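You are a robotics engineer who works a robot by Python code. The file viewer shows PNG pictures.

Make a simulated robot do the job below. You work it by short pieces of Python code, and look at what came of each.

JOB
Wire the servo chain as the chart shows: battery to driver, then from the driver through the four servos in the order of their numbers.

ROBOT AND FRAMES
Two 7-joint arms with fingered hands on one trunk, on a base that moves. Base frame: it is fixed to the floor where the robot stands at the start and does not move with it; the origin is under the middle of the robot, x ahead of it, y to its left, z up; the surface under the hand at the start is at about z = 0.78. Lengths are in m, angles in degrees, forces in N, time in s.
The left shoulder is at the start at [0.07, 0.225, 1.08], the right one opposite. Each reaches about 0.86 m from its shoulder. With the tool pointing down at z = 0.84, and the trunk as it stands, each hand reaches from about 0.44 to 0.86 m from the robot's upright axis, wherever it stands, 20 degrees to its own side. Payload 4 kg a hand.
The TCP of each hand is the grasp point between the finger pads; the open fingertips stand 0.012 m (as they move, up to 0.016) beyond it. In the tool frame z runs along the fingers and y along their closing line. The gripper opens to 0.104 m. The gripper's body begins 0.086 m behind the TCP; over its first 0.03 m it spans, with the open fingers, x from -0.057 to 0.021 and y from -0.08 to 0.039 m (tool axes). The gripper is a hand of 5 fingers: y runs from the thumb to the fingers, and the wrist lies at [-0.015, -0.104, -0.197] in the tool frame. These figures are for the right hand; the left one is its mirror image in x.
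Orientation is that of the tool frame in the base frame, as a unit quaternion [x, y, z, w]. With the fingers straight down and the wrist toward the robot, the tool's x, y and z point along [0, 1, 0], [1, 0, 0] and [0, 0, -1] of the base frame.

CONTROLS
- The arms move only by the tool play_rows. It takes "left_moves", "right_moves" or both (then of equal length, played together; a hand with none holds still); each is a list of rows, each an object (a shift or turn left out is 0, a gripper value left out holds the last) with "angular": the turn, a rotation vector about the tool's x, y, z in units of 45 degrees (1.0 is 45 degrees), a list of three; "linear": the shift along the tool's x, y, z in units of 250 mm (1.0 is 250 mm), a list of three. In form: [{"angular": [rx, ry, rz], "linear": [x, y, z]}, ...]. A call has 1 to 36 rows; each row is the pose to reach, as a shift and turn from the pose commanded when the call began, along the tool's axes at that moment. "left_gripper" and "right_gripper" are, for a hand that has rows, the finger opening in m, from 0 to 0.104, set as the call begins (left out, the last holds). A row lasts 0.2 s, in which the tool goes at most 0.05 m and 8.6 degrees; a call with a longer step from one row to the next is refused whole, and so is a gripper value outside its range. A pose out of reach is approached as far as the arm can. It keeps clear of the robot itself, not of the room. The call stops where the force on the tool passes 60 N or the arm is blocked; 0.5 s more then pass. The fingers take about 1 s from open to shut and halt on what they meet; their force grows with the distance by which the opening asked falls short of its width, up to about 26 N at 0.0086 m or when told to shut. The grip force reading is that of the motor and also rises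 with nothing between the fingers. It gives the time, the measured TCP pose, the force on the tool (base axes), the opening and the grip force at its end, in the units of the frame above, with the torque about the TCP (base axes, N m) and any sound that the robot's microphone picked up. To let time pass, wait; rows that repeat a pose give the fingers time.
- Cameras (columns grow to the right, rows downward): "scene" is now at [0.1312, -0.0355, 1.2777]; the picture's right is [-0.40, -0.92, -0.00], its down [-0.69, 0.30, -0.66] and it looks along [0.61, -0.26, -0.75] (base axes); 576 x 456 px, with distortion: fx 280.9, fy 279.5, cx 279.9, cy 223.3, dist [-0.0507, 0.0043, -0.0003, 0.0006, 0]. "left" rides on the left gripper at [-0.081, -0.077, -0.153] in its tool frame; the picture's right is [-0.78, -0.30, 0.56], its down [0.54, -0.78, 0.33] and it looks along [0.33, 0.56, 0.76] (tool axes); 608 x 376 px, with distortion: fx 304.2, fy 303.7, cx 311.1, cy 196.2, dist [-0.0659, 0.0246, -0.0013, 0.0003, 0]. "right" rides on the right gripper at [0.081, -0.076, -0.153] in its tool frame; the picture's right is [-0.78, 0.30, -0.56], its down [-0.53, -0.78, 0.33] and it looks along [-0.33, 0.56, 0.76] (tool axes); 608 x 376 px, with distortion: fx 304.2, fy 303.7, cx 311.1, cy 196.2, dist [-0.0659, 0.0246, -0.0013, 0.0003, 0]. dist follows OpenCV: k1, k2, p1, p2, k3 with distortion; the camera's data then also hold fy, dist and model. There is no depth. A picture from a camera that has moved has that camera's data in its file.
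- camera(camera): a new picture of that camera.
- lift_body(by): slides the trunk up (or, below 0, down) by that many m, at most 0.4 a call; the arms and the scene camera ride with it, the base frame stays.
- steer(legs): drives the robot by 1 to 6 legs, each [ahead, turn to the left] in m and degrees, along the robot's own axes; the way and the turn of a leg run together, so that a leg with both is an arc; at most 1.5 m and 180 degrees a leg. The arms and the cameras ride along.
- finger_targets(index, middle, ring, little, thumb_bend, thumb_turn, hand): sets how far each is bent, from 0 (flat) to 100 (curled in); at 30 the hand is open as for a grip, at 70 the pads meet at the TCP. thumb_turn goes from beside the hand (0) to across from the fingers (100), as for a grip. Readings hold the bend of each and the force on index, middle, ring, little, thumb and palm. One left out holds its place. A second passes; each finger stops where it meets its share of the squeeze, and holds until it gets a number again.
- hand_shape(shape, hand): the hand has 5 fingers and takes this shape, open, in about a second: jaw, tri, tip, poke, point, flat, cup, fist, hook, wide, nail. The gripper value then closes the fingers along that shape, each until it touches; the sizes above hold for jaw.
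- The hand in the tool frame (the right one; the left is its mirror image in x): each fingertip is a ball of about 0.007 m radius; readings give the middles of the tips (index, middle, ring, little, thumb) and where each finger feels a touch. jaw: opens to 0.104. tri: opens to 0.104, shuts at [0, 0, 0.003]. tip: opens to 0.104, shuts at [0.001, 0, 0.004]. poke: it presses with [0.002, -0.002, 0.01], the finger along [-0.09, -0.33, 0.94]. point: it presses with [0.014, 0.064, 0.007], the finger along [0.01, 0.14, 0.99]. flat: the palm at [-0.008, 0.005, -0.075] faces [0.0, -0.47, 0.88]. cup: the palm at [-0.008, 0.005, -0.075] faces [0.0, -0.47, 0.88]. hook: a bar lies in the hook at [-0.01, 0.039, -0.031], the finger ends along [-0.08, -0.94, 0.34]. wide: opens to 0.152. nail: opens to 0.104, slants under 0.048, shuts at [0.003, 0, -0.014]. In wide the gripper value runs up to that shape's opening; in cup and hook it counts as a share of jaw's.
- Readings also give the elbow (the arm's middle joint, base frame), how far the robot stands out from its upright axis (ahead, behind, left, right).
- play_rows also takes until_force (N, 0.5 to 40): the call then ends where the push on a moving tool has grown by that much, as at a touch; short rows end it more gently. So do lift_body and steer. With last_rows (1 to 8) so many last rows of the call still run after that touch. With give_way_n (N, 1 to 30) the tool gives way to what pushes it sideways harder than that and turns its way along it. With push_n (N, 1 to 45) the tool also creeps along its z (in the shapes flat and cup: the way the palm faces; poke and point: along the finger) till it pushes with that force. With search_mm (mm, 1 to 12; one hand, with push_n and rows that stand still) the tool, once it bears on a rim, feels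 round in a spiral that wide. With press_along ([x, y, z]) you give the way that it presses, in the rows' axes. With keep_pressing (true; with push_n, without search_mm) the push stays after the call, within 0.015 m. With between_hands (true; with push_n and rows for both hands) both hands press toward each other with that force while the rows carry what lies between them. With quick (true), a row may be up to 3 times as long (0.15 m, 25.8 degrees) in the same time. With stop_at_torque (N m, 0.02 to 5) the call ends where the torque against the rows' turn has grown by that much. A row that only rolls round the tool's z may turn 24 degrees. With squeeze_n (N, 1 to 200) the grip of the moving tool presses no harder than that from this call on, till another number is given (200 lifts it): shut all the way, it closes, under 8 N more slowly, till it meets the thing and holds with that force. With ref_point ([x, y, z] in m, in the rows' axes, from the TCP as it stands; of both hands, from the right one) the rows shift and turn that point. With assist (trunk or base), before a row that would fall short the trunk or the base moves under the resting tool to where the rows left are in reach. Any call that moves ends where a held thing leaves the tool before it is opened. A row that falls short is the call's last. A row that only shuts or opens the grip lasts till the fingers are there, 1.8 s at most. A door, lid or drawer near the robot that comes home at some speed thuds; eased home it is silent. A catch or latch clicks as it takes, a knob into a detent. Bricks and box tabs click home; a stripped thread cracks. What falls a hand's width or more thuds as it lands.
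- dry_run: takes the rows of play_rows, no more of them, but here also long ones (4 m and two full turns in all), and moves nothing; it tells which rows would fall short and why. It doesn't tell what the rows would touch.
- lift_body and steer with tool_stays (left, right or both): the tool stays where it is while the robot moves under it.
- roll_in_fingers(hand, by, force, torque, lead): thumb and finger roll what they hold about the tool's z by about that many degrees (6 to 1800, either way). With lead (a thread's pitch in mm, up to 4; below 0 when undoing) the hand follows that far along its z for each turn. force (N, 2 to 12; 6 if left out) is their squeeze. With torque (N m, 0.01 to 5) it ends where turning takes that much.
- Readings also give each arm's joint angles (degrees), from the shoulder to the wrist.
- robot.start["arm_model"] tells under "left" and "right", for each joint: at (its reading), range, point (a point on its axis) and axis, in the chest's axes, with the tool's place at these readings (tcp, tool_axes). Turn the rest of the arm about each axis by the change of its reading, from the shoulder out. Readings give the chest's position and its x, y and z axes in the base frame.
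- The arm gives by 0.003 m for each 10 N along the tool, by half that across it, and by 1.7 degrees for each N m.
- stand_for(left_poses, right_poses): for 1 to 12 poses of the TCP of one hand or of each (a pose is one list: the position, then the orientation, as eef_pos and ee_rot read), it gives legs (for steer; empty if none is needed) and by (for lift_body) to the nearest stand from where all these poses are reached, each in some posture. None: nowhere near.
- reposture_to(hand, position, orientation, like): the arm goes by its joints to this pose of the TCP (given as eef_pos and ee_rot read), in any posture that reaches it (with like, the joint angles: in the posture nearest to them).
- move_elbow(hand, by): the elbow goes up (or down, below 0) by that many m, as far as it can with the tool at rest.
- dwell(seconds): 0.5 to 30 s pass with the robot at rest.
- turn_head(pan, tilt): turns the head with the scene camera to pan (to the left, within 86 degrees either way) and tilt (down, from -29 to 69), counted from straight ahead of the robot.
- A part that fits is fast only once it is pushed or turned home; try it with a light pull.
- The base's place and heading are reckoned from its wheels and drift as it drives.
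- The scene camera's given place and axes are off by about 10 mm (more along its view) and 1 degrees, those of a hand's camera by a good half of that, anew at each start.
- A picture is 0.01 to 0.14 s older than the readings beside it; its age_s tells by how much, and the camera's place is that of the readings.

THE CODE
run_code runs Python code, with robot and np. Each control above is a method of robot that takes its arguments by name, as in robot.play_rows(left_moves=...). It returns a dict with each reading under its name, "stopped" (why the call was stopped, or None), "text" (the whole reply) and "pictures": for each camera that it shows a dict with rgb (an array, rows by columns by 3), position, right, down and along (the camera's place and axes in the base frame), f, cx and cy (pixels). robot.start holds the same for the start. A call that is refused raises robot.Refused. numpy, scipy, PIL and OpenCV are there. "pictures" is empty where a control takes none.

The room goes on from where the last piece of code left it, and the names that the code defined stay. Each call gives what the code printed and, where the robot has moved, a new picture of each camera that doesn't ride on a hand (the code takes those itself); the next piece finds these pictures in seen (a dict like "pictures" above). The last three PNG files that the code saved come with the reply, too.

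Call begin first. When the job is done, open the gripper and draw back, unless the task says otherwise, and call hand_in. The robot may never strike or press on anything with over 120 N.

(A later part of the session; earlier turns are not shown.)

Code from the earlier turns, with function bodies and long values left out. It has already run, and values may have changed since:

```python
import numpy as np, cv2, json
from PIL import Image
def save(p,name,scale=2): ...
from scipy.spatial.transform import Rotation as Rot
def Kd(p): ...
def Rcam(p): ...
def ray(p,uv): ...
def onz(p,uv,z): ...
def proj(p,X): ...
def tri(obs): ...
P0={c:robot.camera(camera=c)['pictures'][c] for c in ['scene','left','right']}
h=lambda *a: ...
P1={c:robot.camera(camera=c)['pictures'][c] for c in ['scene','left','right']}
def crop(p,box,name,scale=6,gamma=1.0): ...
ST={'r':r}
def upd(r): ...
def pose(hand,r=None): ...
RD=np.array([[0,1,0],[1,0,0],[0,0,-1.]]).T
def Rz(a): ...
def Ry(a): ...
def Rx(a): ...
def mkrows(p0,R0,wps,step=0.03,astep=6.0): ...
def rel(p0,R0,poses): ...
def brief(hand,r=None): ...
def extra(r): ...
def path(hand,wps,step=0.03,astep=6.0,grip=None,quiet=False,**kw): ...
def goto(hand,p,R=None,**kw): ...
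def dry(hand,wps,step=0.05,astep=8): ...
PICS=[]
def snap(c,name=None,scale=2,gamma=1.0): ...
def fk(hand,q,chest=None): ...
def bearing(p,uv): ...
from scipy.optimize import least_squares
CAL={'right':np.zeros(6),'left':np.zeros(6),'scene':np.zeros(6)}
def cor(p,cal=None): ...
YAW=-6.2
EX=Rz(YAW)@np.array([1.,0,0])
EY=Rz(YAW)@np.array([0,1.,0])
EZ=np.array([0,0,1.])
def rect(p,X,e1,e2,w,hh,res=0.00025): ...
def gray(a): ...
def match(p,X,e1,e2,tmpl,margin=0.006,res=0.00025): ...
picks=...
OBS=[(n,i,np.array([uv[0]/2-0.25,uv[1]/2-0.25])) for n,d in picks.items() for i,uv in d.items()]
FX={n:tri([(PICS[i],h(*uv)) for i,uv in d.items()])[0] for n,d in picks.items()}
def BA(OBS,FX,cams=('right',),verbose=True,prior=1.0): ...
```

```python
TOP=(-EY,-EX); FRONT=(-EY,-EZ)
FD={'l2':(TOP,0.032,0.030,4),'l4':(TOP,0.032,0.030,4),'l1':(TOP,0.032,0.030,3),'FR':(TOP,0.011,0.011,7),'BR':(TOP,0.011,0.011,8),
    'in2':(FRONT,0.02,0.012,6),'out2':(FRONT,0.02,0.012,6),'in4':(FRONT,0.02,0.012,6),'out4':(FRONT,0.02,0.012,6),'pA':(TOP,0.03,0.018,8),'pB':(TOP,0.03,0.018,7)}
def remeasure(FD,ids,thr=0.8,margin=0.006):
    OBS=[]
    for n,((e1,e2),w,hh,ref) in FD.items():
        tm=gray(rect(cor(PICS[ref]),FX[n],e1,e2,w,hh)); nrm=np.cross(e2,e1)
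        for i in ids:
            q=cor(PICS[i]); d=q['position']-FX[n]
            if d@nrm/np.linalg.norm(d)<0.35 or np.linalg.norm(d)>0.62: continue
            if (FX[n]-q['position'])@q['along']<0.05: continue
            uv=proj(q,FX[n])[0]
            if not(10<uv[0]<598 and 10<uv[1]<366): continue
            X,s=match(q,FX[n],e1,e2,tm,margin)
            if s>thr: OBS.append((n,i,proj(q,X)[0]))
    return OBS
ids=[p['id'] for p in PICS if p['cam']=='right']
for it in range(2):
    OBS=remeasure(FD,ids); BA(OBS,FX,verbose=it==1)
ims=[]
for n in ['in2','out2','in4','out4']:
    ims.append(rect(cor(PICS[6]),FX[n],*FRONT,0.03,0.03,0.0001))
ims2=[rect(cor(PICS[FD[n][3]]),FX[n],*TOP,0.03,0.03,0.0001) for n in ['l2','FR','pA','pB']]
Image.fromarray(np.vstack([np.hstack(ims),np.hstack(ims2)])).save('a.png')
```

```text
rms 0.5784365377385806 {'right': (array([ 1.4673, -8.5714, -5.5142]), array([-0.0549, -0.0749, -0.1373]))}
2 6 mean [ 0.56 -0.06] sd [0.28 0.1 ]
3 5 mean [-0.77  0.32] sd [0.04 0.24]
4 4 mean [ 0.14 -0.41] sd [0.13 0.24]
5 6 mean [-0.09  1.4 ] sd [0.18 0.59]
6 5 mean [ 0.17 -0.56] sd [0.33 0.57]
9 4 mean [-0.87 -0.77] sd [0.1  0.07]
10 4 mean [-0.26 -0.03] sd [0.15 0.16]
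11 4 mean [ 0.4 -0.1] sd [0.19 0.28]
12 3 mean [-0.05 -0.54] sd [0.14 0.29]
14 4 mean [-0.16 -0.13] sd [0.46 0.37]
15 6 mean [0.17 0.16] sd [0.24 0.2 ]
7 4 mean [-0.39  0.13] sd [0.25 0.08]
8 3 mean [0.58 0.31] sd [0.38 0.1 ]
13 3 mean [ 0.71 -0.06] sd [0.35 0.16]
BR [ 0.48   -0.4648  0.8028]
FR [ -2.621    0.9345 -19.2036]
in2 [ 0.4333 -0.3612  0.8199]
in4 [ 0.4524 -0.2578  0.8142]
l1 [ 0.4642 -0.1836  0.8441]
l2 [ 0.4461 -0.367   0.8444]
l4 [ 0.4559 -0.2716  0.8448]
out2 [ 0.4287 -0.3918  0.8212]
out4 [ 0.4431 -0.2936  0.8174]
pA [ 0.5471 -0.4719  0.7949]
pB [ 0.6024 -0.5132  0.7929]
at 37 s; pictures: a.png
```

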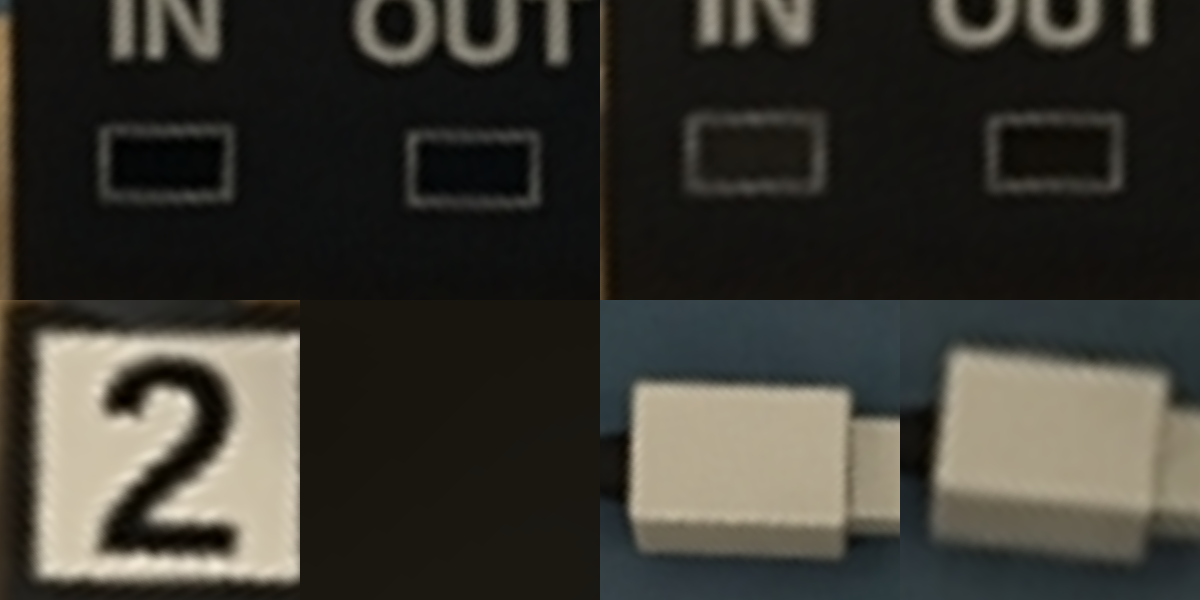

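```python
FX['FR']=np.array([0.4165,-0.4570,0.8025]); FD['FR']=(TOP,0.010,0.010,4)
for it in range(2):
    OBS=remeasure(FD,ids,margin=0.003); BA(OBS,FX,verbose=it==1)
path('right',[([0.36,-0.50,0.95],None),([0.40,-0.48,1.15],Rz(50)@RD)])
r=upd(robot.hand_shape(shape='tip',hand='left'))
goto('left',[0.52,0.25,1.2],Rz(-20)@RD,grip=0.03); snap('left','a.png')
goto('left',[0.45,0.40,1.15],Rz(0)@RD); snap('left','b.png')
goto('left',[0.48,0.22,1.02],Rz(-80)@RD); snap('left','c.png')
```

```text
rms 0.5639980617203749 {'right': (array([ 1.5886, -8.7401, -5.4459]), array([-0.0896, -0.1   , -0.1444]))}
2 6 mean [ 0.48 -0.11] sd [0.25 0.03]
3 6 mean [-0.76  0.36] sd [0.11 0.25]
4 5 mean [ 0.16 -0.33] sd [0.15 0.2 ]
5 5 mean [-0.13  1.31] sd [0.18 0.6 ]
6 5 mean [ 0.16 -0.52] sd [0.33 0.57]
9 5 mean [-0.9  -0.65] sd [0.13 0.19]
10 5 mean [-0.17 -0.01] sd [0.22 0.15]
11 5 mean [0.46 0.07] sd [0.2  0.33]
12 4 mean [ 0.04 -0.31] sd [0.22 0.18]
14 5 mean [-0.21 -0.06] sd [0.43 0.43]
15 7 mean [0.29 0.11] sd [0.21 0.24]
7 3 mean [-0.55  0.23] sd [0.13 0.09]
8 3 mean [0.88 0.17] sd [0.8  0.34]
13 3 mean [0.69 0.05] sd [0.39 0.26]
BR [ 0.4799 -0.4652  0.8025]
FR [ 0.4167 -0.4563  0.8025]
in2 [ 0.4335 -0.3601  0.8207]
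in4 [ 0.4523 -0.2572  0.8143]
l1 [ 0.4631 -0.1868  0.8437]
l2 [ 0.4465 -0.3664  0.8444]
l4 [ 0.4562 -0.2702  0.8444]
out2 [ 0.4289 -0.3903  0.8224]
out4 [ 0.4431 -0.2933  0.8176]
pA [ 0.5475 -0.4727  0.7948]
pB [ 0.6015 -0.5132  0.7924]
>> right joints allow a turn about the tool's z of: [70.0, -140.0]
right t 39.4 pos [0.4007, -0.4829, 1.1496] rot [0.342, 0.94, -0.001, -0.004] F [0.2, 0.5, -0.5] T [-0.02, -0.02, 0.0] w 0.0304 gf 0.1 ff [0.1, 0.0, 0.0, 0.1, 0.0, 0.0] q [14.5, 108.1, -38.0, 99.3, 144.5, -48.6, -74.3] elb [0.0633, -0.5413, 1.4708] chest 1.3788 stopped None
>> left joints allow a turn about the tool's z of: [190.0, -140.0]
left t 42.9 pos [0.5186, 0.2499, 1.1989] rot [0.82, 0.573, 0.001, 0.0] F [-0.5, -0.1, 0.4] T [0.03, -0.01, 0.01] w 0.0288 gf 0.0 ff [0.0, 0.2, 0.1, 0.0, 0.0, 0.0] q [52.2, 59.6, -40.3, 118.1, 63.6, -79.1, 26.6] elb [0.2206, 0.504, 1.2822] chest 1.3793 stopped None
>> left joints allow a turn about the tool's z of: [200.0, -70.0]
left t 44.6 pos [0.4496, 0.3988, 1.1512] rot [0.706, 0.708, 0.0, -0.002] F [-0.1, 0.4, -0.1] T [-0.01, -0.01, -0.01] w 0.0288 gf 0.1 ff [0.1, 0.0, 0.1, 0.0, 0.1, 0.0] q [30.1, 95.2, -39.3, 124.1, 64.5, -49.9, 42.0] elb [0.0764, 0.5547, 1.4026] chest 1.3793 stopped None
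>> left joints allow a turn about the tool's z of: [150.0, -130.0]
left t 48.0 pos [0.4799, 0.22, 1.0234] rot [0.996, 0.085, 0.001, 0.003] F [0.8, 0.5, 0.5] T [-0.01, -0.02, -0.01] w 0.0288 gf 0.1 ff [0.0, 0.0, 0.1, 0.1, 0.1, 0.0] q [37.9, 53.8, -47.6, 98.5, 90.9, -66.0, -53.0] elb [0.208, 0.4842, 1.2257] chest 1.3793 stopped None
at 48 s; pictures: scene, a.png, b.png, c.png
```

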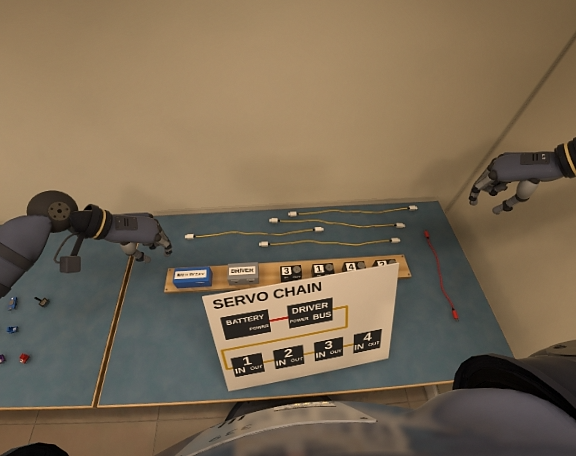

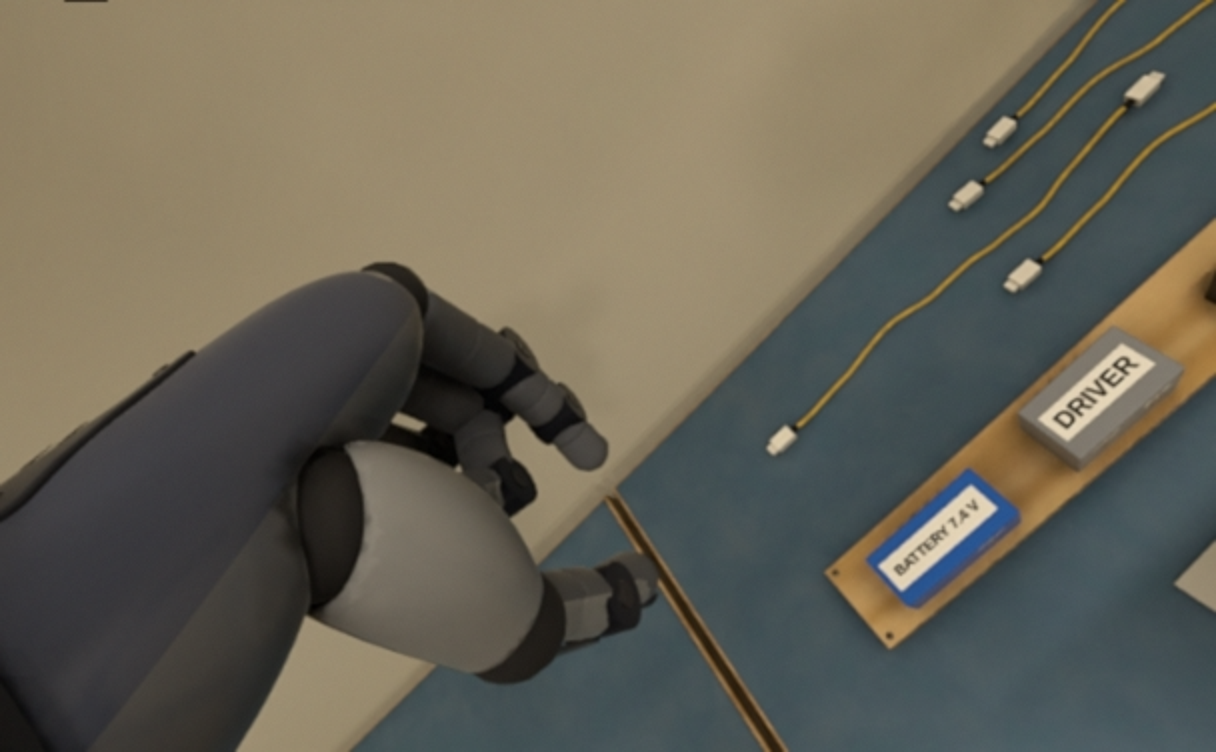

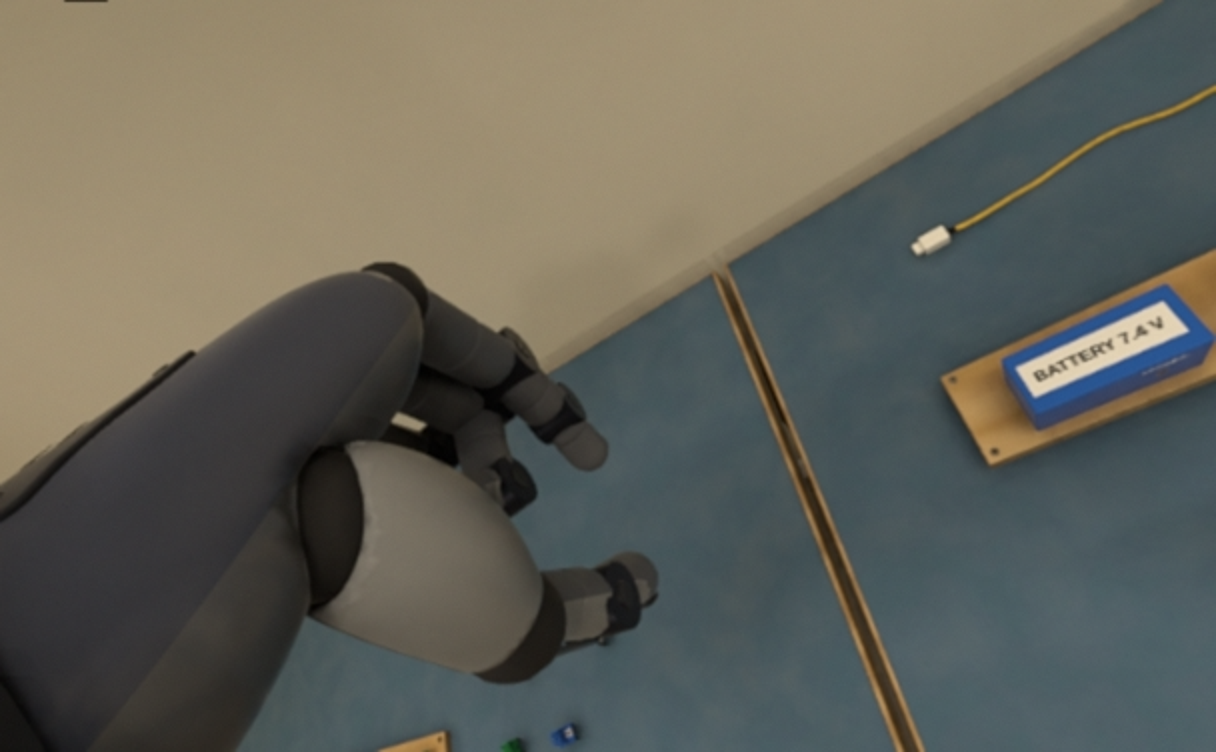

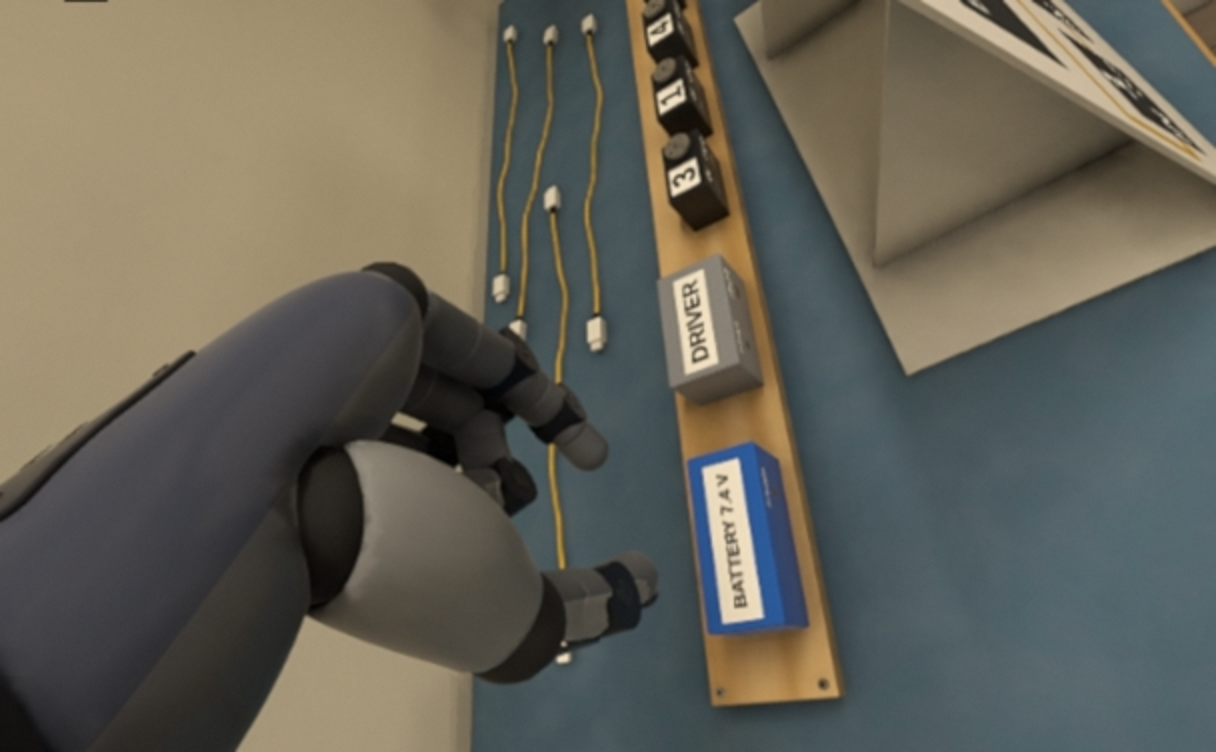

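```python
n0=len(PICS)
goto('left',[0.49,0.22,0.92],Rz(-80)@RD,quiet=True); snap('left')
goto('left',[0.50,0.22,0.90],Rz(-40)@RD,quiet=True); snap('left')
goto('left',[0.50,0.27,0.90],Rz(-5)@RD,quiet=True); snap('left','a.png')
goto('left',[0.46,0.24,0.88],Ry(-25)@Rz(-50)@RD,quiet=True); snap('left','b.png')
goto('left',[0.46,0.19,0.835],Ry(-20)@Rz(-65)@RD); snap('left','c.png')
print(n0,len(PICS))
```

```text
>> left joints allow a turn about the tool's z of: [130.0, -180.0]
>> left joints allow a turn about the tool's z of: [170.0, -160.0]
>> left joints allow a turn about the tool's z of: [190.0, -200.0]
>> left joints allow a turn about the tool's z of: [10.0, -70.0]
>> left joints allow a turn about the tool's z of: [40.0, -80.0]
left t 56.1 pos [0.4602, 0.1897, 0.834] rot [0.961, 0.214, 0.169, 0.037] F [0.5, 0.1, 0.3] T [-0.02, 0.01, 0.03] w 0.0288 gf 0.0 ff [0.0, 0.1, 0.0, 0.0, 0.0, 0.0] q [34.2, 51.5, -84.1, 90.7, 26.2, -6.8, 1.9] elb [0.1929, 0.4705, 1.2003] chest 1.3796 stopped None
22 27
at 56 s; pictures: scene, a.png, b.png, c.png
```

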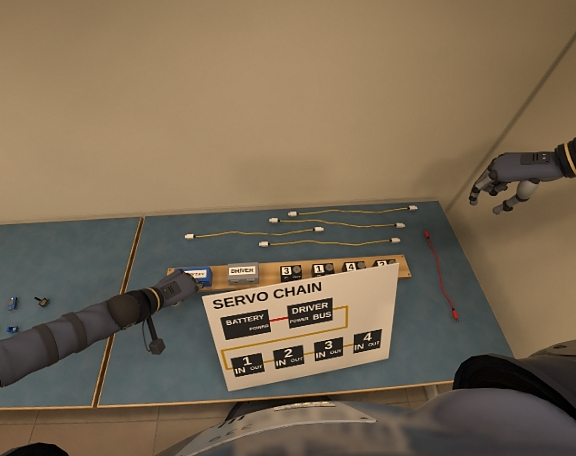

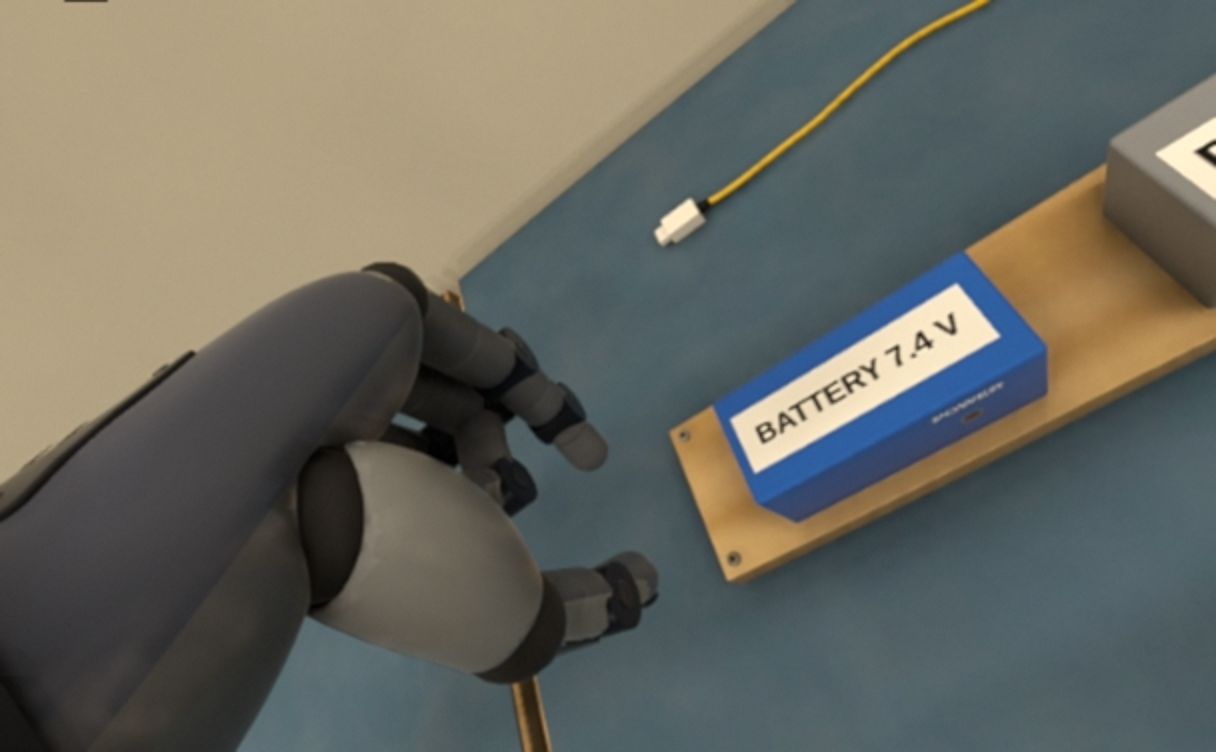

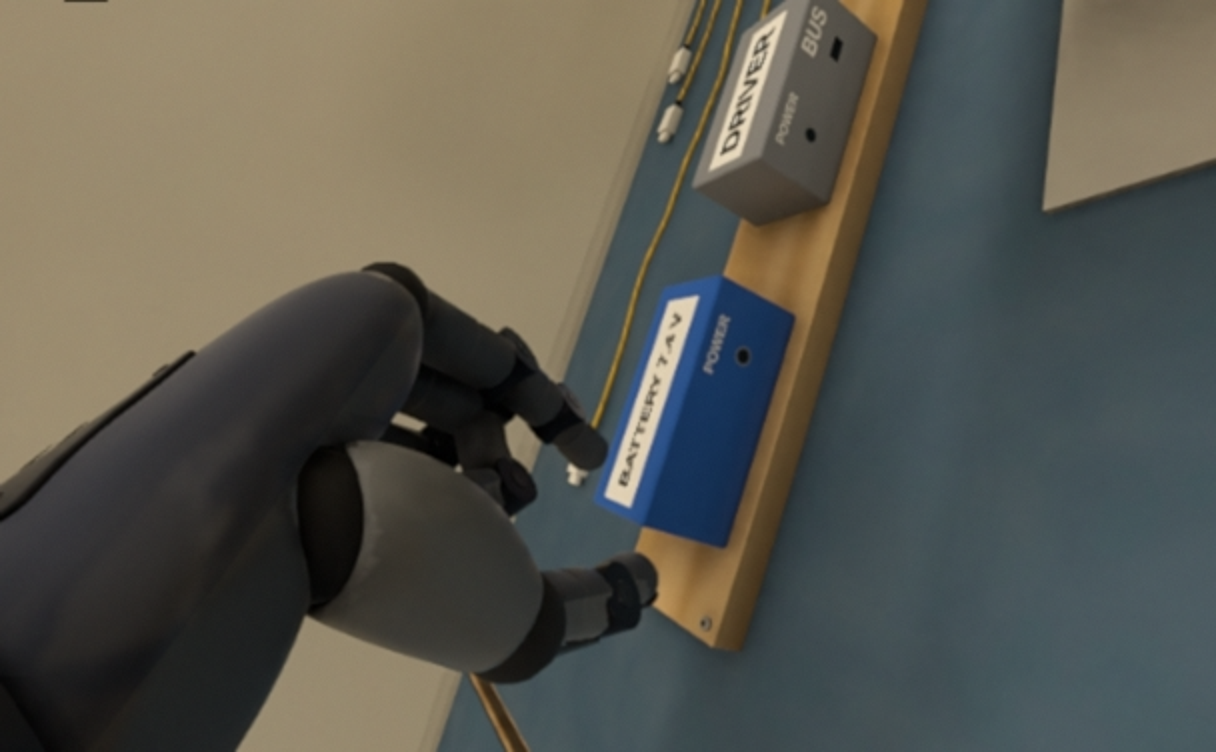

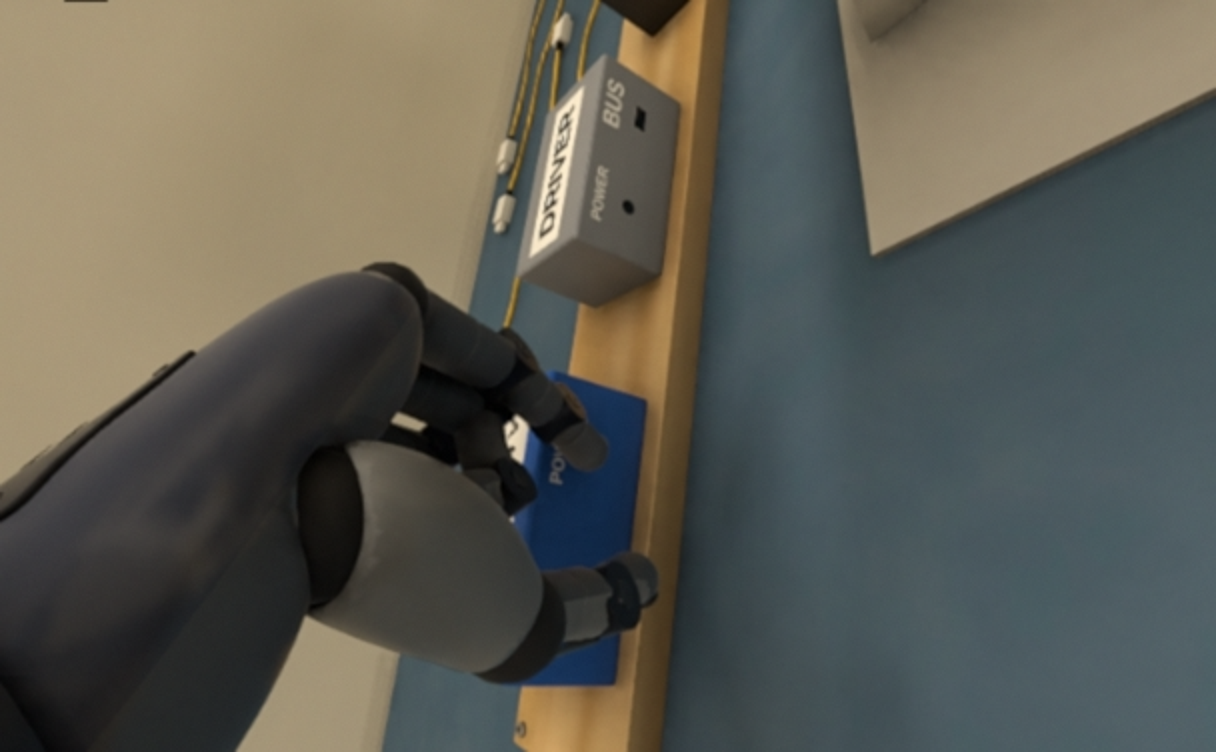

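```python
picksL={'lb':{19:(936,537),20:(1101,349),21:(733,541),24:(860,377),25:(655,402)},'ld':{19:(1097,391),21:(694,322),25:(748,92),26:(556,170)},
'FL':{19:(889,636),20:(994,451),21:(823,684),24:(734,558),25:(706,623)},'BL':{19:(835,572),20:(952,379),21:(719,692),24:(684,435)},
'bpw':{24:(972,416),25:(743,356)},'dpw':{21:(746,343),25:(811,135),26:(628,207)},'bus':{25:(837,49),26:(640,119)},'pL':{19:(784,437),20:(934,238),24:(685,218)}}
OBSL=[(n,i,np.array([uv[0]/2-0.25,uv[1]/2-0.25])) for n,d in picksL.items() for i,uv in d.items()]
for n,d in picksL.items(): FX[n]=tri([(PICS[i],h(*uv)) for i,uv in d.items()])[0]
BA(OBSL,FX,cams=('left',),verbose=False)
FDL={'lb':(TOP,0.09,0.028,24),'ld':(TOP,0.075,0.028,21),'FL':(TOP,0.010,0.010,24),'BL':(TOP,0.01,0.01,24),'bpw':(FRONT,0.03,0.022,25),'dpw':(FRONT,0.02,0.016,26),'bus':(FRONT,0.02,0.016,26),'pL':(TOP,0.03,0.02,24)}
idl=[p['id'] for p in PICS if p['cam']=='left']
for it in range(2):
    OBSL=remeasure(FDL,idl,margin=0.003,thr=0.75); BA(OBSL,FX,cams=('left',),verbose=it==1)
print('chart back-left foot',tri([(cor(PICS[21]),h(908,375)),(cor(PICS[25]),h(1044,211)),(cor(PICS[26]),h(872,255)),(cor(PICS[19]),h(1175,582))]))
print('chart back-right foot',tri([(cor(PICS[2]),h(367,405)),(cor(PICS[3]),h(443,372)),(cor(PICS[4]),h(501,344)),(cor(PICS[5]),h(272,238)),(cor(PICS[6]),h(311,222)),(cor(PICS[14]),h(467,115))]))
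print('chart front-right foot',tri([(cor(PICS[2]),h(96,345)),(cor(PICS[3]),h(155,221)),(cor(PICS[4]),h(135,142)),(cor(PICS[16]),h(73,719))]))
print('chart top right',tri([(cor(PICS[2]),h(401,220)),(cor(PICS[3]),h(583,56)),(cor(PICS[15]),h(155,404)),(cor(PICS[16]),h(174,532))]))
print('strut foot R',tri([(cor(PICS[2]),h(370,319)),(cor(PICS[3]),h(471,278)),(cor(PICS[4]),h(529,232)),(cor(PICS[5]),h(161,48))]))
print('strut foot L',tri([(cor(PICS[21]),h(876,266)),(cor(PICS[26]),h(870,40))]))
```

```text
rms 0.300592949519541 {'left': (array([6.7022, 0.5805, 8.0167]), array([-0.0633,  0.0471,  0.0993]))}
19 5 mean [-0.11 -0.12] sd [0.11 0.13]
20 4 mean [-0.04  0.19] sd [0.07 0.07]
21 4 mean [0.23 0.25] sd [0.05 0.03]
22 5 mean [-0.22 -0.51] sd [0.08 0.18]
23 5 mean [ 0.39 -0.12] sd [0.16 0.24]
24 4 mean [-0.08 -0.19] sd [0.12 0.08]
25 6 mean [-0.    0.32] sd [0.2  0.31]
26 2 mean [-0.27  0.49] sd [0.17 0.16]
BL [0.5654 0.2666 0.796 ]
FL [0.5013 0.2727 0.7963]
bpw [0.4904 0.1676 0.8173]
bus [0.4805 0.0117 0.8129]
dpw [0.4794 0.0638 0.8174]
lb [0.5159 0.1887 0.8399]
ld [0.5021 0.0419 0.8399]
pL [0.6853 0.205  0.7885]
chart back-left foot (array([0.3963, 0.1119, 0.7809]), [0.0007224626096346585, 0.0005233707763826182, 0.00020409102294182034, 0.0007120196043910266])
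chart back-right foot (array([ 0.3968, -0.3049,  0.7859]), [0.0012945987341037278, 0.0009774326761901107, 0.000943337005827041, 0.001499663010574013, 0.001260972108161158, 0.001711506937502512])
chart front-right foot (array([ 0.2035, -0.3079,  0.7911]), [0.0005339467153653407, 0.0022079421105039598, 0.0008816649362070101, 0.0026285141145318655])
chart top right (array([ 0.3546, -0.3065,  1.0513]), [0.0011178402118543719, 0.0005593936343263493, 0.0005057664367534917, 0.000274907770291047])
strut foot R (array([ 0.3849, -0.2241,  0.7901]), [0.002316011322743025, 0.001897091725735081, 0.0015085957252861531, 0.0010795591552870344])
strut foot L (array([0.3855, 0.0298, 0.7838]), [3.94755374070366e-05, 3.947553740691129e-05])
at 56 s; pictures: none, as the robot has not moved
```

```python
def tips(hand,r=None):
    r=r or ST['r']; p,R=pose(hand,r); return p+np.array(r[hand+'_fingertips'])@R.T
def touch(hand,d,dist,f=2.0,step=0.002,**kw):
    p,R=pose(hand); d=np.array(d,float)
    return goto(hand,p+d*dist,R,step=step,until_force=f,**kw)
RL=Rz(-60)@RD
path('left',[([0.43,0.24,0.87],None),([0.43,0.28,0.81],RL)],quiet=True)
touch('left',[0,0,-1],0.03); r=upd(robot.dwell(seconds=0.5)); brief('left'); print(tips('left')[[0,4]])
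path('left',[([0.43,0.28,0.87],RL),([0.533,0.262,0.87],Rz(-6)@RD),([0.533,0.262,0.825],None)],quiet=True,grip=0.01)
snap('left','a.png')
```

```text
>> left joints allow a turn about the tool's z of: [260.0, -10.0]
>> left joints allow a turn about the tool's z of: [260.0, -10.0] | stopped in row 11 (left hand): the force on the tool changed by as much as was asked; the commanded pose now lies on the row's line, as far along as the tool got
left t 60.7 pos [0.4305, 0.2805, 0.7935] rot [0.967, 0.256, 0.0, 0.001] F [-0.3, -0.3, 0.6] T [0.03, 0.05, 0.03] w 0.0289 gf 0.1 ff [0.0, 0.0, 0.0, 0.1, 0.6, 0.1] q [66.8, 45.6, -137.4, 76.2, 39.5, 14.9, 27.8] elb [0.2865, 0.4483, 1.2702] chest 1.3801 stopped stopped in row 11 (left hand): the force on the tool changed by as much as was asked; the commanded pose now lies on the row's line, as far along as the tool got
left t 61.2 pos [0.4303, 0.2804, 0.7935] rot [0.967, 0.256, 0.0, 0.001] F [0.5, -0.8, 0.5] T [0.03, 0.01, 0.0] w 0.0305 gf 0.1 ff [0.1, 0.0, 0.0, 0.0, 0.7, 0.0] q [66.8, 45.6, -137.4, 76.2, 39.5, 15.0, 27.8] elb [0.2865, 0.4483, 1.2702] chest 1.3801 stopped None
[[0.4411 0.262  0.7895]
 [0.4184 0.3004 0.7902]]
>> left joints allow a turn about the tool's z of: [100.0, -140.0]
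at 64 s; pictures: scene, a.png
```

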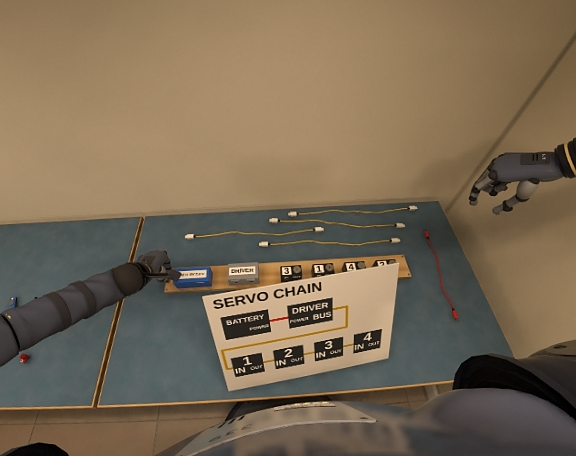

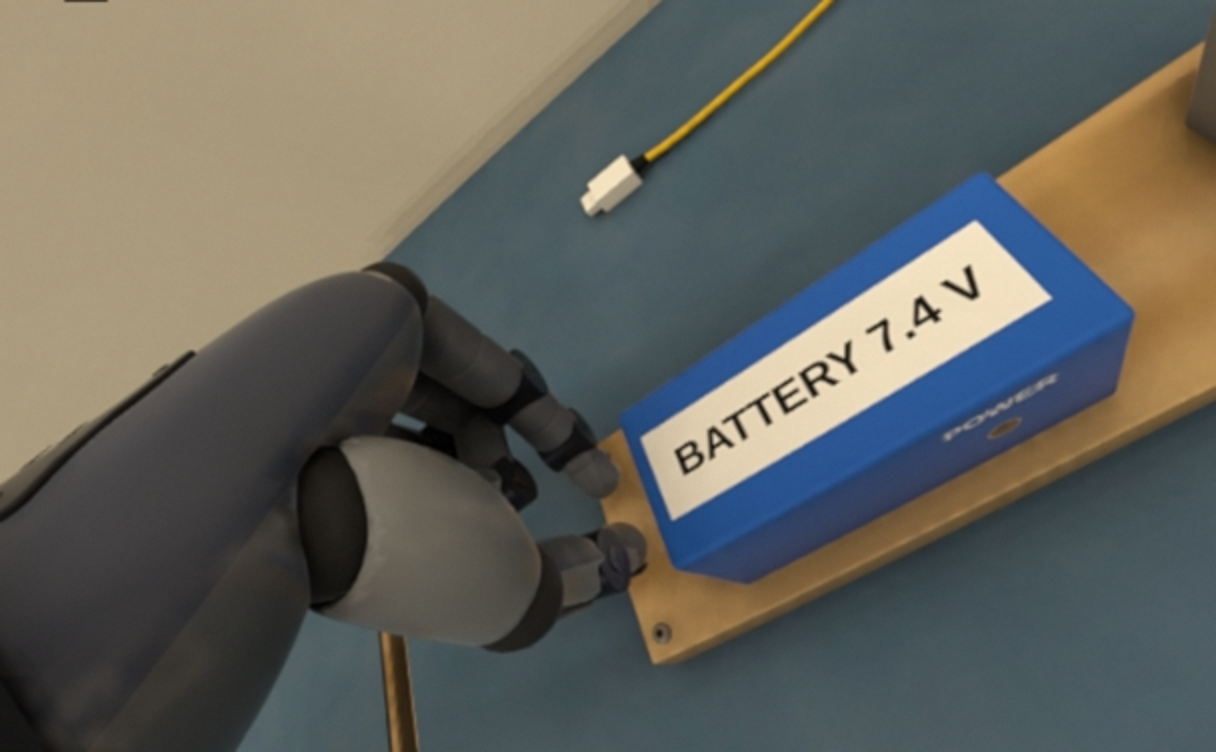

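```python
goto('left',[0.533,0.266,0.825],None,quiet=True)
touch('left',[0,0,-1],0.025,f=1.5); r=upd(robot.dwell(seconds=0.5)); brief('left'); print(tips('left')[[0,4]]); snap('left')
path('left',[([0.533,0.27,0.90],None),([0.48,0.30,1.10],None)],quiet=True)
path('right',[([0.40,-0.48,0.90],Rz(40)@RD),([0.36,-0.46,0.81],None)],quiet=True,grip=0.01)
touch('right',[0,0,-1],0.025,f=1.5); r=upd(robot.dwell(seconds=0.5)); brief('right'); print(tips('right')[[0,4]]); snap('right')
path('right',[([0.36,-0.46,0.87],None),([0.448,-0.453,0.87],Rz(0)@RD),([0.448,-0.453,0.825],None)],quiet=True)
touch('right',[0,0,-1],0.025,f=1.5); r=upd(robot.dwell(seconds=0.5)); brief('right'); print(tips('right')[[0,4]]); snap('right','a.png')
goto('right',[0.448,-0.455,0.90],None)
```

```text
>> left joints allow a turn about the tool's z of: [100.0, -140.0]
>> left joints allow a turn about the tool's z of: [90.0, -130.0] | stopped in row 11 (left hand): the force on the tool changed by as much as was asked; the commanded pose now lies on the row's line, as far along as the tool got
left t 67.7 pos [0.5333, 0.2653, 0.8084] rot [0.744, 0.669, -0.001, 0.001] F [0.2, 0.3, 0.4] T [0.0, 0.01, 0.03] w 0.0095 gf 0.1 ff [0.0, 0.1, 0.1, 0.0, 0.4, 0.0] q [40.8, 44.8, -84.9, 77.8, 15.4, -30.5, 68.7] elb [0.2346, 0.444, 1.1913] chest 1.3798 stopped stopped in row 11 (left hand): the force on the tool changed by as much as was asked; the commanded pose now lies on the row's line, as far along as the tool got
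left t 68.2 pos [0.5333, 0.2653, 0.8084] rot [0.744, 0.669, -0.001, 0.001] F [0.5, -0.6, -0.2] T [0.01, 0.03, -0.05] w 0.0095 gf 0.1 ff [0.1, 0.0, 0.0, 0.0, 0.5, 0.0] q [40.8, 44.7, -84.9, 77.8, 15.3, -30.5, 68.7] elb [0.2346, 0.444, 1.1913] chest 1.3798 stopped None
[[0.5441 0.2634 0.8048]
 [0.5208 0.2661 0.8054]]
>> left joints allow a turn about the tool's z of: [210.0, -120.0]
>> right joints allow a turn about the tool's z of: [60.0, -130.0]
>> right joints allow a turn about the tool's z of: [60.0, -130.0] | stopped in row 11 (right hand): the force on the tool changed by as much as was asked; the commanded pose now lies on the row's line, as far along as the tool got
right t 76.7 pos [0.3601, -0.4605, 0.7928] rot [0.422, 0.907, 0.0, -0.002] F [0.4, 0.8, 0.0] T [0.0, 0.0, 0.01] w 0.0098 gf 0.0 ff [0.1, 0.1, 0.1, 0.1, 0.2, 0.1] q [-0.6, 63.2, -42.4, 69.9, 132.6, -27.6, -93.3] elb [0.0839, -0.5103, 1.2193] chest 1.3801 stopped stopped in row 11 (right hand): the force on the tool changed by as much as was asked; the commanded pose now lies on the row's line, as far along as the tool got
right t 77.2 pos [0.36, -0.4604, 0.7927] rot [0.422, 0.907, 0.0, -0.002] F [-0.3, 0.0, -0.3] T [-0.01, 0.01, 0.01] w 0.0098 gf 0.1 ff [0.0, 0.0, 0.0, 0.0, 0.6, 0.0] q [-0.6, 63.2, -42.4, 69.9, 132.6, -27.6, -93.3] elb [0.0839, -0.5103, 1.2193] chest 1.3801 stopped None
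[[ 0.3692 -0.452   0.7894]
 [ 0.3505 -0.4679  0.79  ]]
>> right joints allow a turn about the tool's z of: [180.0, -10.0]
>> right joints allow a turn about the tool's z of: [170.0, 0.0] | stopped in row 10 (right hand): the force on the tool changed by as much as was asked; the commanded pose now lies on the row's line, as far along as the tool got
right t 82.8 pos [0.449, -0.4523, 0.8096] rot [0.706, 0.708, 0.001, -0.001] F [0.5, 0.5, 0.6] T [0.01, 0.02, 0.03] w 0.0097 gf 0.0 ff [0.0, 0.1, 0.0, 0.0, 0.5, 0.0] q [8.3, 59.5, -46.9, 77.2, 35.0, -16.8, 35.6] elb [0.1095, -0.5007, 1.2054] chest 1.3824 stopped stopped in row 10 (right hand): the force on the tool changed by as much as was asked; the commanded pose now lies on the row's line, as far along as the tool got
right t 83.3 pos [0.4488, -0.4521, 0.8096] rot [0.706, 0.708, 0.001, -0.001] F [0.0, -0.6, -0.1] T [0.01, 0.04, -0.01] w 0.0097 gf 0.1 ff [0.1, 0.0, 0.0, 0.0, 0.5, 0.1] q [8.2, 59.5, -46.9, 77.2, 35.0, -16.8, 35.7] elb [0.1095, -0.5007, 1.2054] chest 1.3824 stopped None
[[ 0.4612 -0.4516  0.8063]
 [ 0.4367 -0.4517  0.8069]]
>> right joints allow a turn about the tool's z of: [170.0, 0.0]
right t 84.5 pos [0.4474, -0.454, 0.8995] rot [0.707, 0.707, 0.001, 0.001] F [0.0, 0.2, -0.2] T [-0.02, 0.05, 0.04] w 0.0122 gf 0.0 ff [0.0, 0.1, 0.1, 0.1, 0.1, 0.0] q [4.7, 72.2, -41.4, 94.2, 37.1, -24.2, 41.7] elb [0.0927, -0.5344, 1.2698] chest 1.3821 stopped None
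at 85 s; pictures: scene, a.png
```

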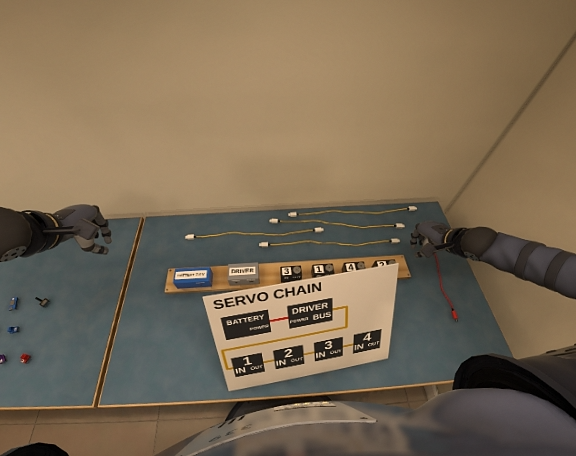

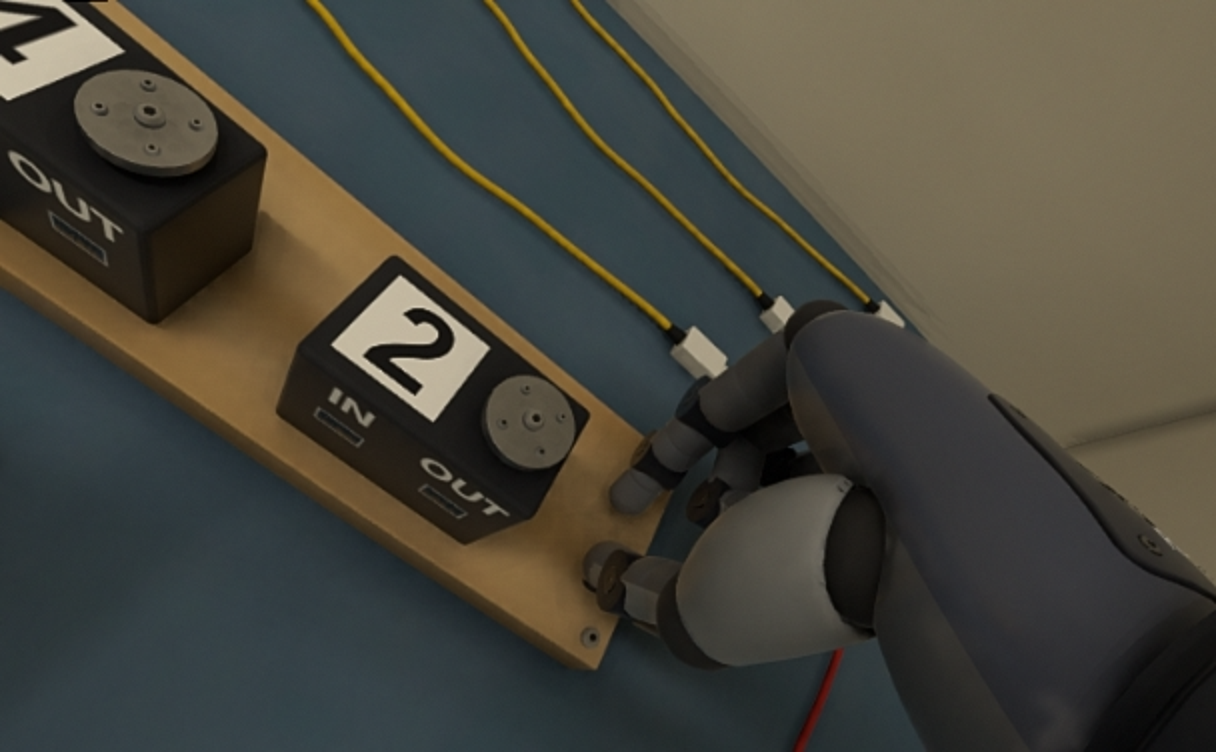

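```python
def BA2(OBS,cams,zfix,verbose=True,extra=None):
    names=sorted({o[0] for o in OBS}); x0=np.concatenate([CAL[c] for c in cams]+[FX[n] for n in names]); nc=6*len(cams)
    byp={}
    for n,i,uv in OBS: byp.setdefault(i,[]).append((names.index(n),uv))
    pid=list(byp); npz=len(pid); nX=3*len(names)
    x0=np.r_[x0,np.zeros(6*npz)]
    def f(x):
        res=[];X=x[nc:nc+nX].reshape(-1,3);D=x[nc+nX:].reshape(-1,6)
        for k,(i,l) in enumerate(byp.items()):
            c=PICS[i]['cam']; cal=x[6*cams.index(c):6*cams.index(c)+6] if c in cams else CAL[c]
            q=cor(PICS[i],cal+D[k]); res.append((proj(q,X[[a for a,_ in l]])-np.array([b for _,b in l])).ravel()/0.3)
        res.append((D/np.array([.0004]*3+[.0015]*3)).ravel())
        res.append((x[:nc].reshape(-1,6)/np.array([.005]*3+[.01]*3)).ravel())
        res.append(np.array([(X[names.index(n)][2]-z)/0.0004 for n,z in zfix.items() if n in names]))
        if extra: res.append(extra(x[:nc],{n:X[k] for k,n in enumerate(names)}))
        return np.concatenate(res)
    s=least_squares(f,x0,loss='soft_l1',f_scale=2,x_scale=0.001)
    for k,c in enumerate(cams): CAL[c]=s.x[6*k:6*k+6]
    for k,n in enumerate(names): FX[n]=s.x[nc+3*k:nc+3*k+3]
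    if verbose:
        print('cost',s.cost,len(s.fun),{c:(CAL[c][:3]*1000,np.degrees(CAL[c][3:])) for c in cams}); D=s.x[nc+nX:].reshape(-1,6); print('pose noise',D[:,:3].std(0)*1000,np.degrees(D[:,3:].std(0)))
        for n in names: print(n,FX[n])
# recentre the socket and screw templates
ids=[p['id'] for p in PICS if p['cam']=='right']; idl=[p['id'] for p in PICS if p['cam']=='left']
OBS=remeasure(FD,ids,margin=0.003); OBSL=remeasure(FDL,idl,margin=0.003,thr=0.75)
ZF={k:0.7985 for k in('FR','BR','FL','BL')}
BA2(OBS,('right',),ZF); BA2(OBSL,('left',),ZF)
from PIL import ImageDraw
def overlay(p,pts,box,name,scale=8,gamma=0.7,circ=None,lines=None):
    q=cor(p); a=(255*(p['rgb']/255.)**gamma).astype(np.uint8)
    im=Image.fromarray(a).crop(box); im=im.resize((im.width*scale,im.height*scale),Image.BICUBIC); d=ImageDraw.Draw(im)
    T=lambda uv:((uv[0]+0.5-box[0])*scale,(uv[1]+0.5-box[1])*scale)
    for k,X in enumerate(pts):
        u,v=T(proj(q,X)[0]); d.line([u-5,v,u+5,v],fill='red'); d.line([u,v-5,u,v+5],fill='red')
        if circ:
            rr=circ*q['f']/((np.array(X)-q['position'])@q['along'])*scale; d.ellipse([u-rr,v-rr,u+rr,v+rr],outline='lime')
    for l in (lines or []):
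        d.line([T(uv) for uv in proj(q,l)],fill='red')
    if name: im.save(name)
    return im
def tipsp(p):
    hand=p['cam']; Rc=Rcam(p); sx=1 if hand=='right' else -1
    r=p['r']; P,R=pose(hand,r); return P+np.array(r[hand+'_fingertips'])@R.T
a=overlay(PICS[8],tipsp(PICS[8])[[0,4]],(270,200,350,330),None,7,circ=0.007)
b=overlay(PICS[24],tipsp(PICS[24])[[0,4]],(260,195,340,325),None,7,circ=0.007)
Image.fromarray(np.hstack([np.array(a),np.array(b)])).save('a.png')
```

```text
cost 34.87802375695392 248 {'right': (array([-1.2643, -6.7881, -2.7923]), array([-0.0102,  0.036 , -0.0697]))}
pose noise [0.3839 0.3026 0.2581] [0.0585 0.0665 0.024 ]
BR [ 0.4798 -0.4657  0.7984]
FR [ 0.4167 -0.4557  0.7987]
in2 [ 0.4285 -0.3623  0.8212]
in4 [ 0.4388 -0.2693  0.8195]
l1 [ 0.4615 -0.1904  0.8421]
l2 [ 0.4461 -0.3666  0.8417]
l4 [ 0.4559 -0.2707  0.842 ]
out2 [ 0.425  -0.3912  0.8224]
out4 [ 0.4358 -0.2993  0.8193]
pA [ 0.548  -0.4733  0.7902]
pB [ 0.6007 -0.5133  0.7888]
cost 10.276801990693993 150 {'left': (array([4.7101, 0.4567, 6.1989]), array([0.0136, 0.1507, 0.1304]))}
pose noise [0.2091 0.185  0.1134] [0.0433 0.0419 0.0162]
BL [0.5654 0.2665 0.7985]
FL [0.5017 0.2729 0.7983]
bpw [0.4902 0.1681 0.8193]
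bus [0.4755 0.0186 0.8188]
dpw [0.4789 0.0651 0.8201]
lb [0.5162 0.1889 0.842 ]
ld [0.5015 0.0424 0.842 ]
pL [0.6855 0.2048 0.7909]
at 85 s; pictures: a.png
```

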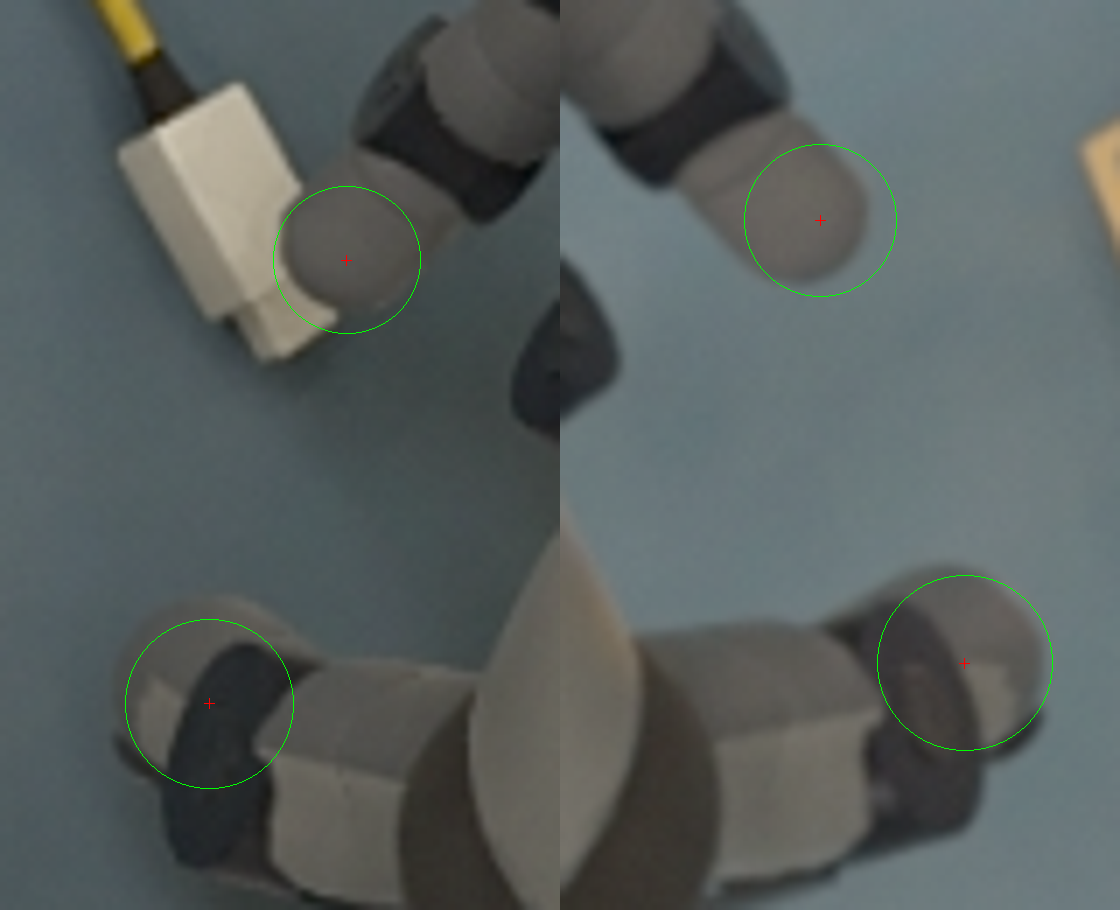

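```python
TR=tri([(cor(PICS[2]),h(401,220)),(cor(PICS[3]),h(583,56)),(cor(PICS[15]),h(155,404)),(cor(PICS[16]),h(174,532))]);print(TR)
print('FRfoot',tri([(cor(PICS[2]),h(96,345)),(cor(PICS[3]),h(155,221)),(cor(PICS[4]),h(135,142))]))
print('BLfoot',tri([(cor(PICS[21]),h(908,375)),(cor(PICS[25]),h(1044,211)),(cor(PICS[26]),h(872,255)),(cor(PICS[19]),h(1175,582))])[0])
print('BRfoot',tri([(cor(PICS[2]),h(367,405)),(cor(PICS[3]),h(443,372)),(cor(PICS[4]),h(501,344)),(cor(PICS[5]),h(272,238)),(cor(PICS[6]),h(311,222)),(cor(PICS[14]),h(467,115))])[0])
goto('right',[0.42,-0.50,1.10],Rz(40)@RD)
r=upd(robot.hand_shape(shape='jaw',hand='left'))
RC=Ry(30)@RD
dry('left',[([0.45,0.25,1.16],None),([0.40,-0.097,1.12],RC),([0.34,-0.097,1.02],RC)])
```

```text
(array([ 0.3547, -0.3065,  1.0473]), [0.0011000608485936016, 0.0005313484259106012, 0.0003089702552588169, 0.0005140760148155417])
FRfoot (array([ 0.2044, -0.3068,  0.7865]), [0.0007698803595516168, 0.001494637631883753, 0.0007373222980468723])
BLfoot [0.396  0.1119 0.7825]
BRfoot [ 0.397  -0.3054  0.7831]
>> right joints allow a turn about the tool's z of: [30.0, -140.0]
right t 86.4 pos [0.4193, -0.5006, 1.0998] rot [0.423, 0.906, -0.001, 0.003] F [-0.3, -2.0, 0.2] T [-0.03, 0.02, 0.02] w 0.0122 gf 0.2 ff [0.0, 0.1, 0.1, 0.1, 0.0, 0.0] q [23.9, 99.4, -48.2, 96.1, 132.8, -41.5, -63.7] elb [0.0676, -0.5542, 1.4244] chest 1.3821 stopped None
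every row is in reach
left fingertips at the last pose, as now bent (base frame): [[0.389, -0.103, 0.988], [0.385, -0.086, 0.989], [0.39, -0.07, 0.99], [0.394, -0.053, 1.008], [0.289, -0.097, 1.047]]
at 87 s; pictures: scene
```

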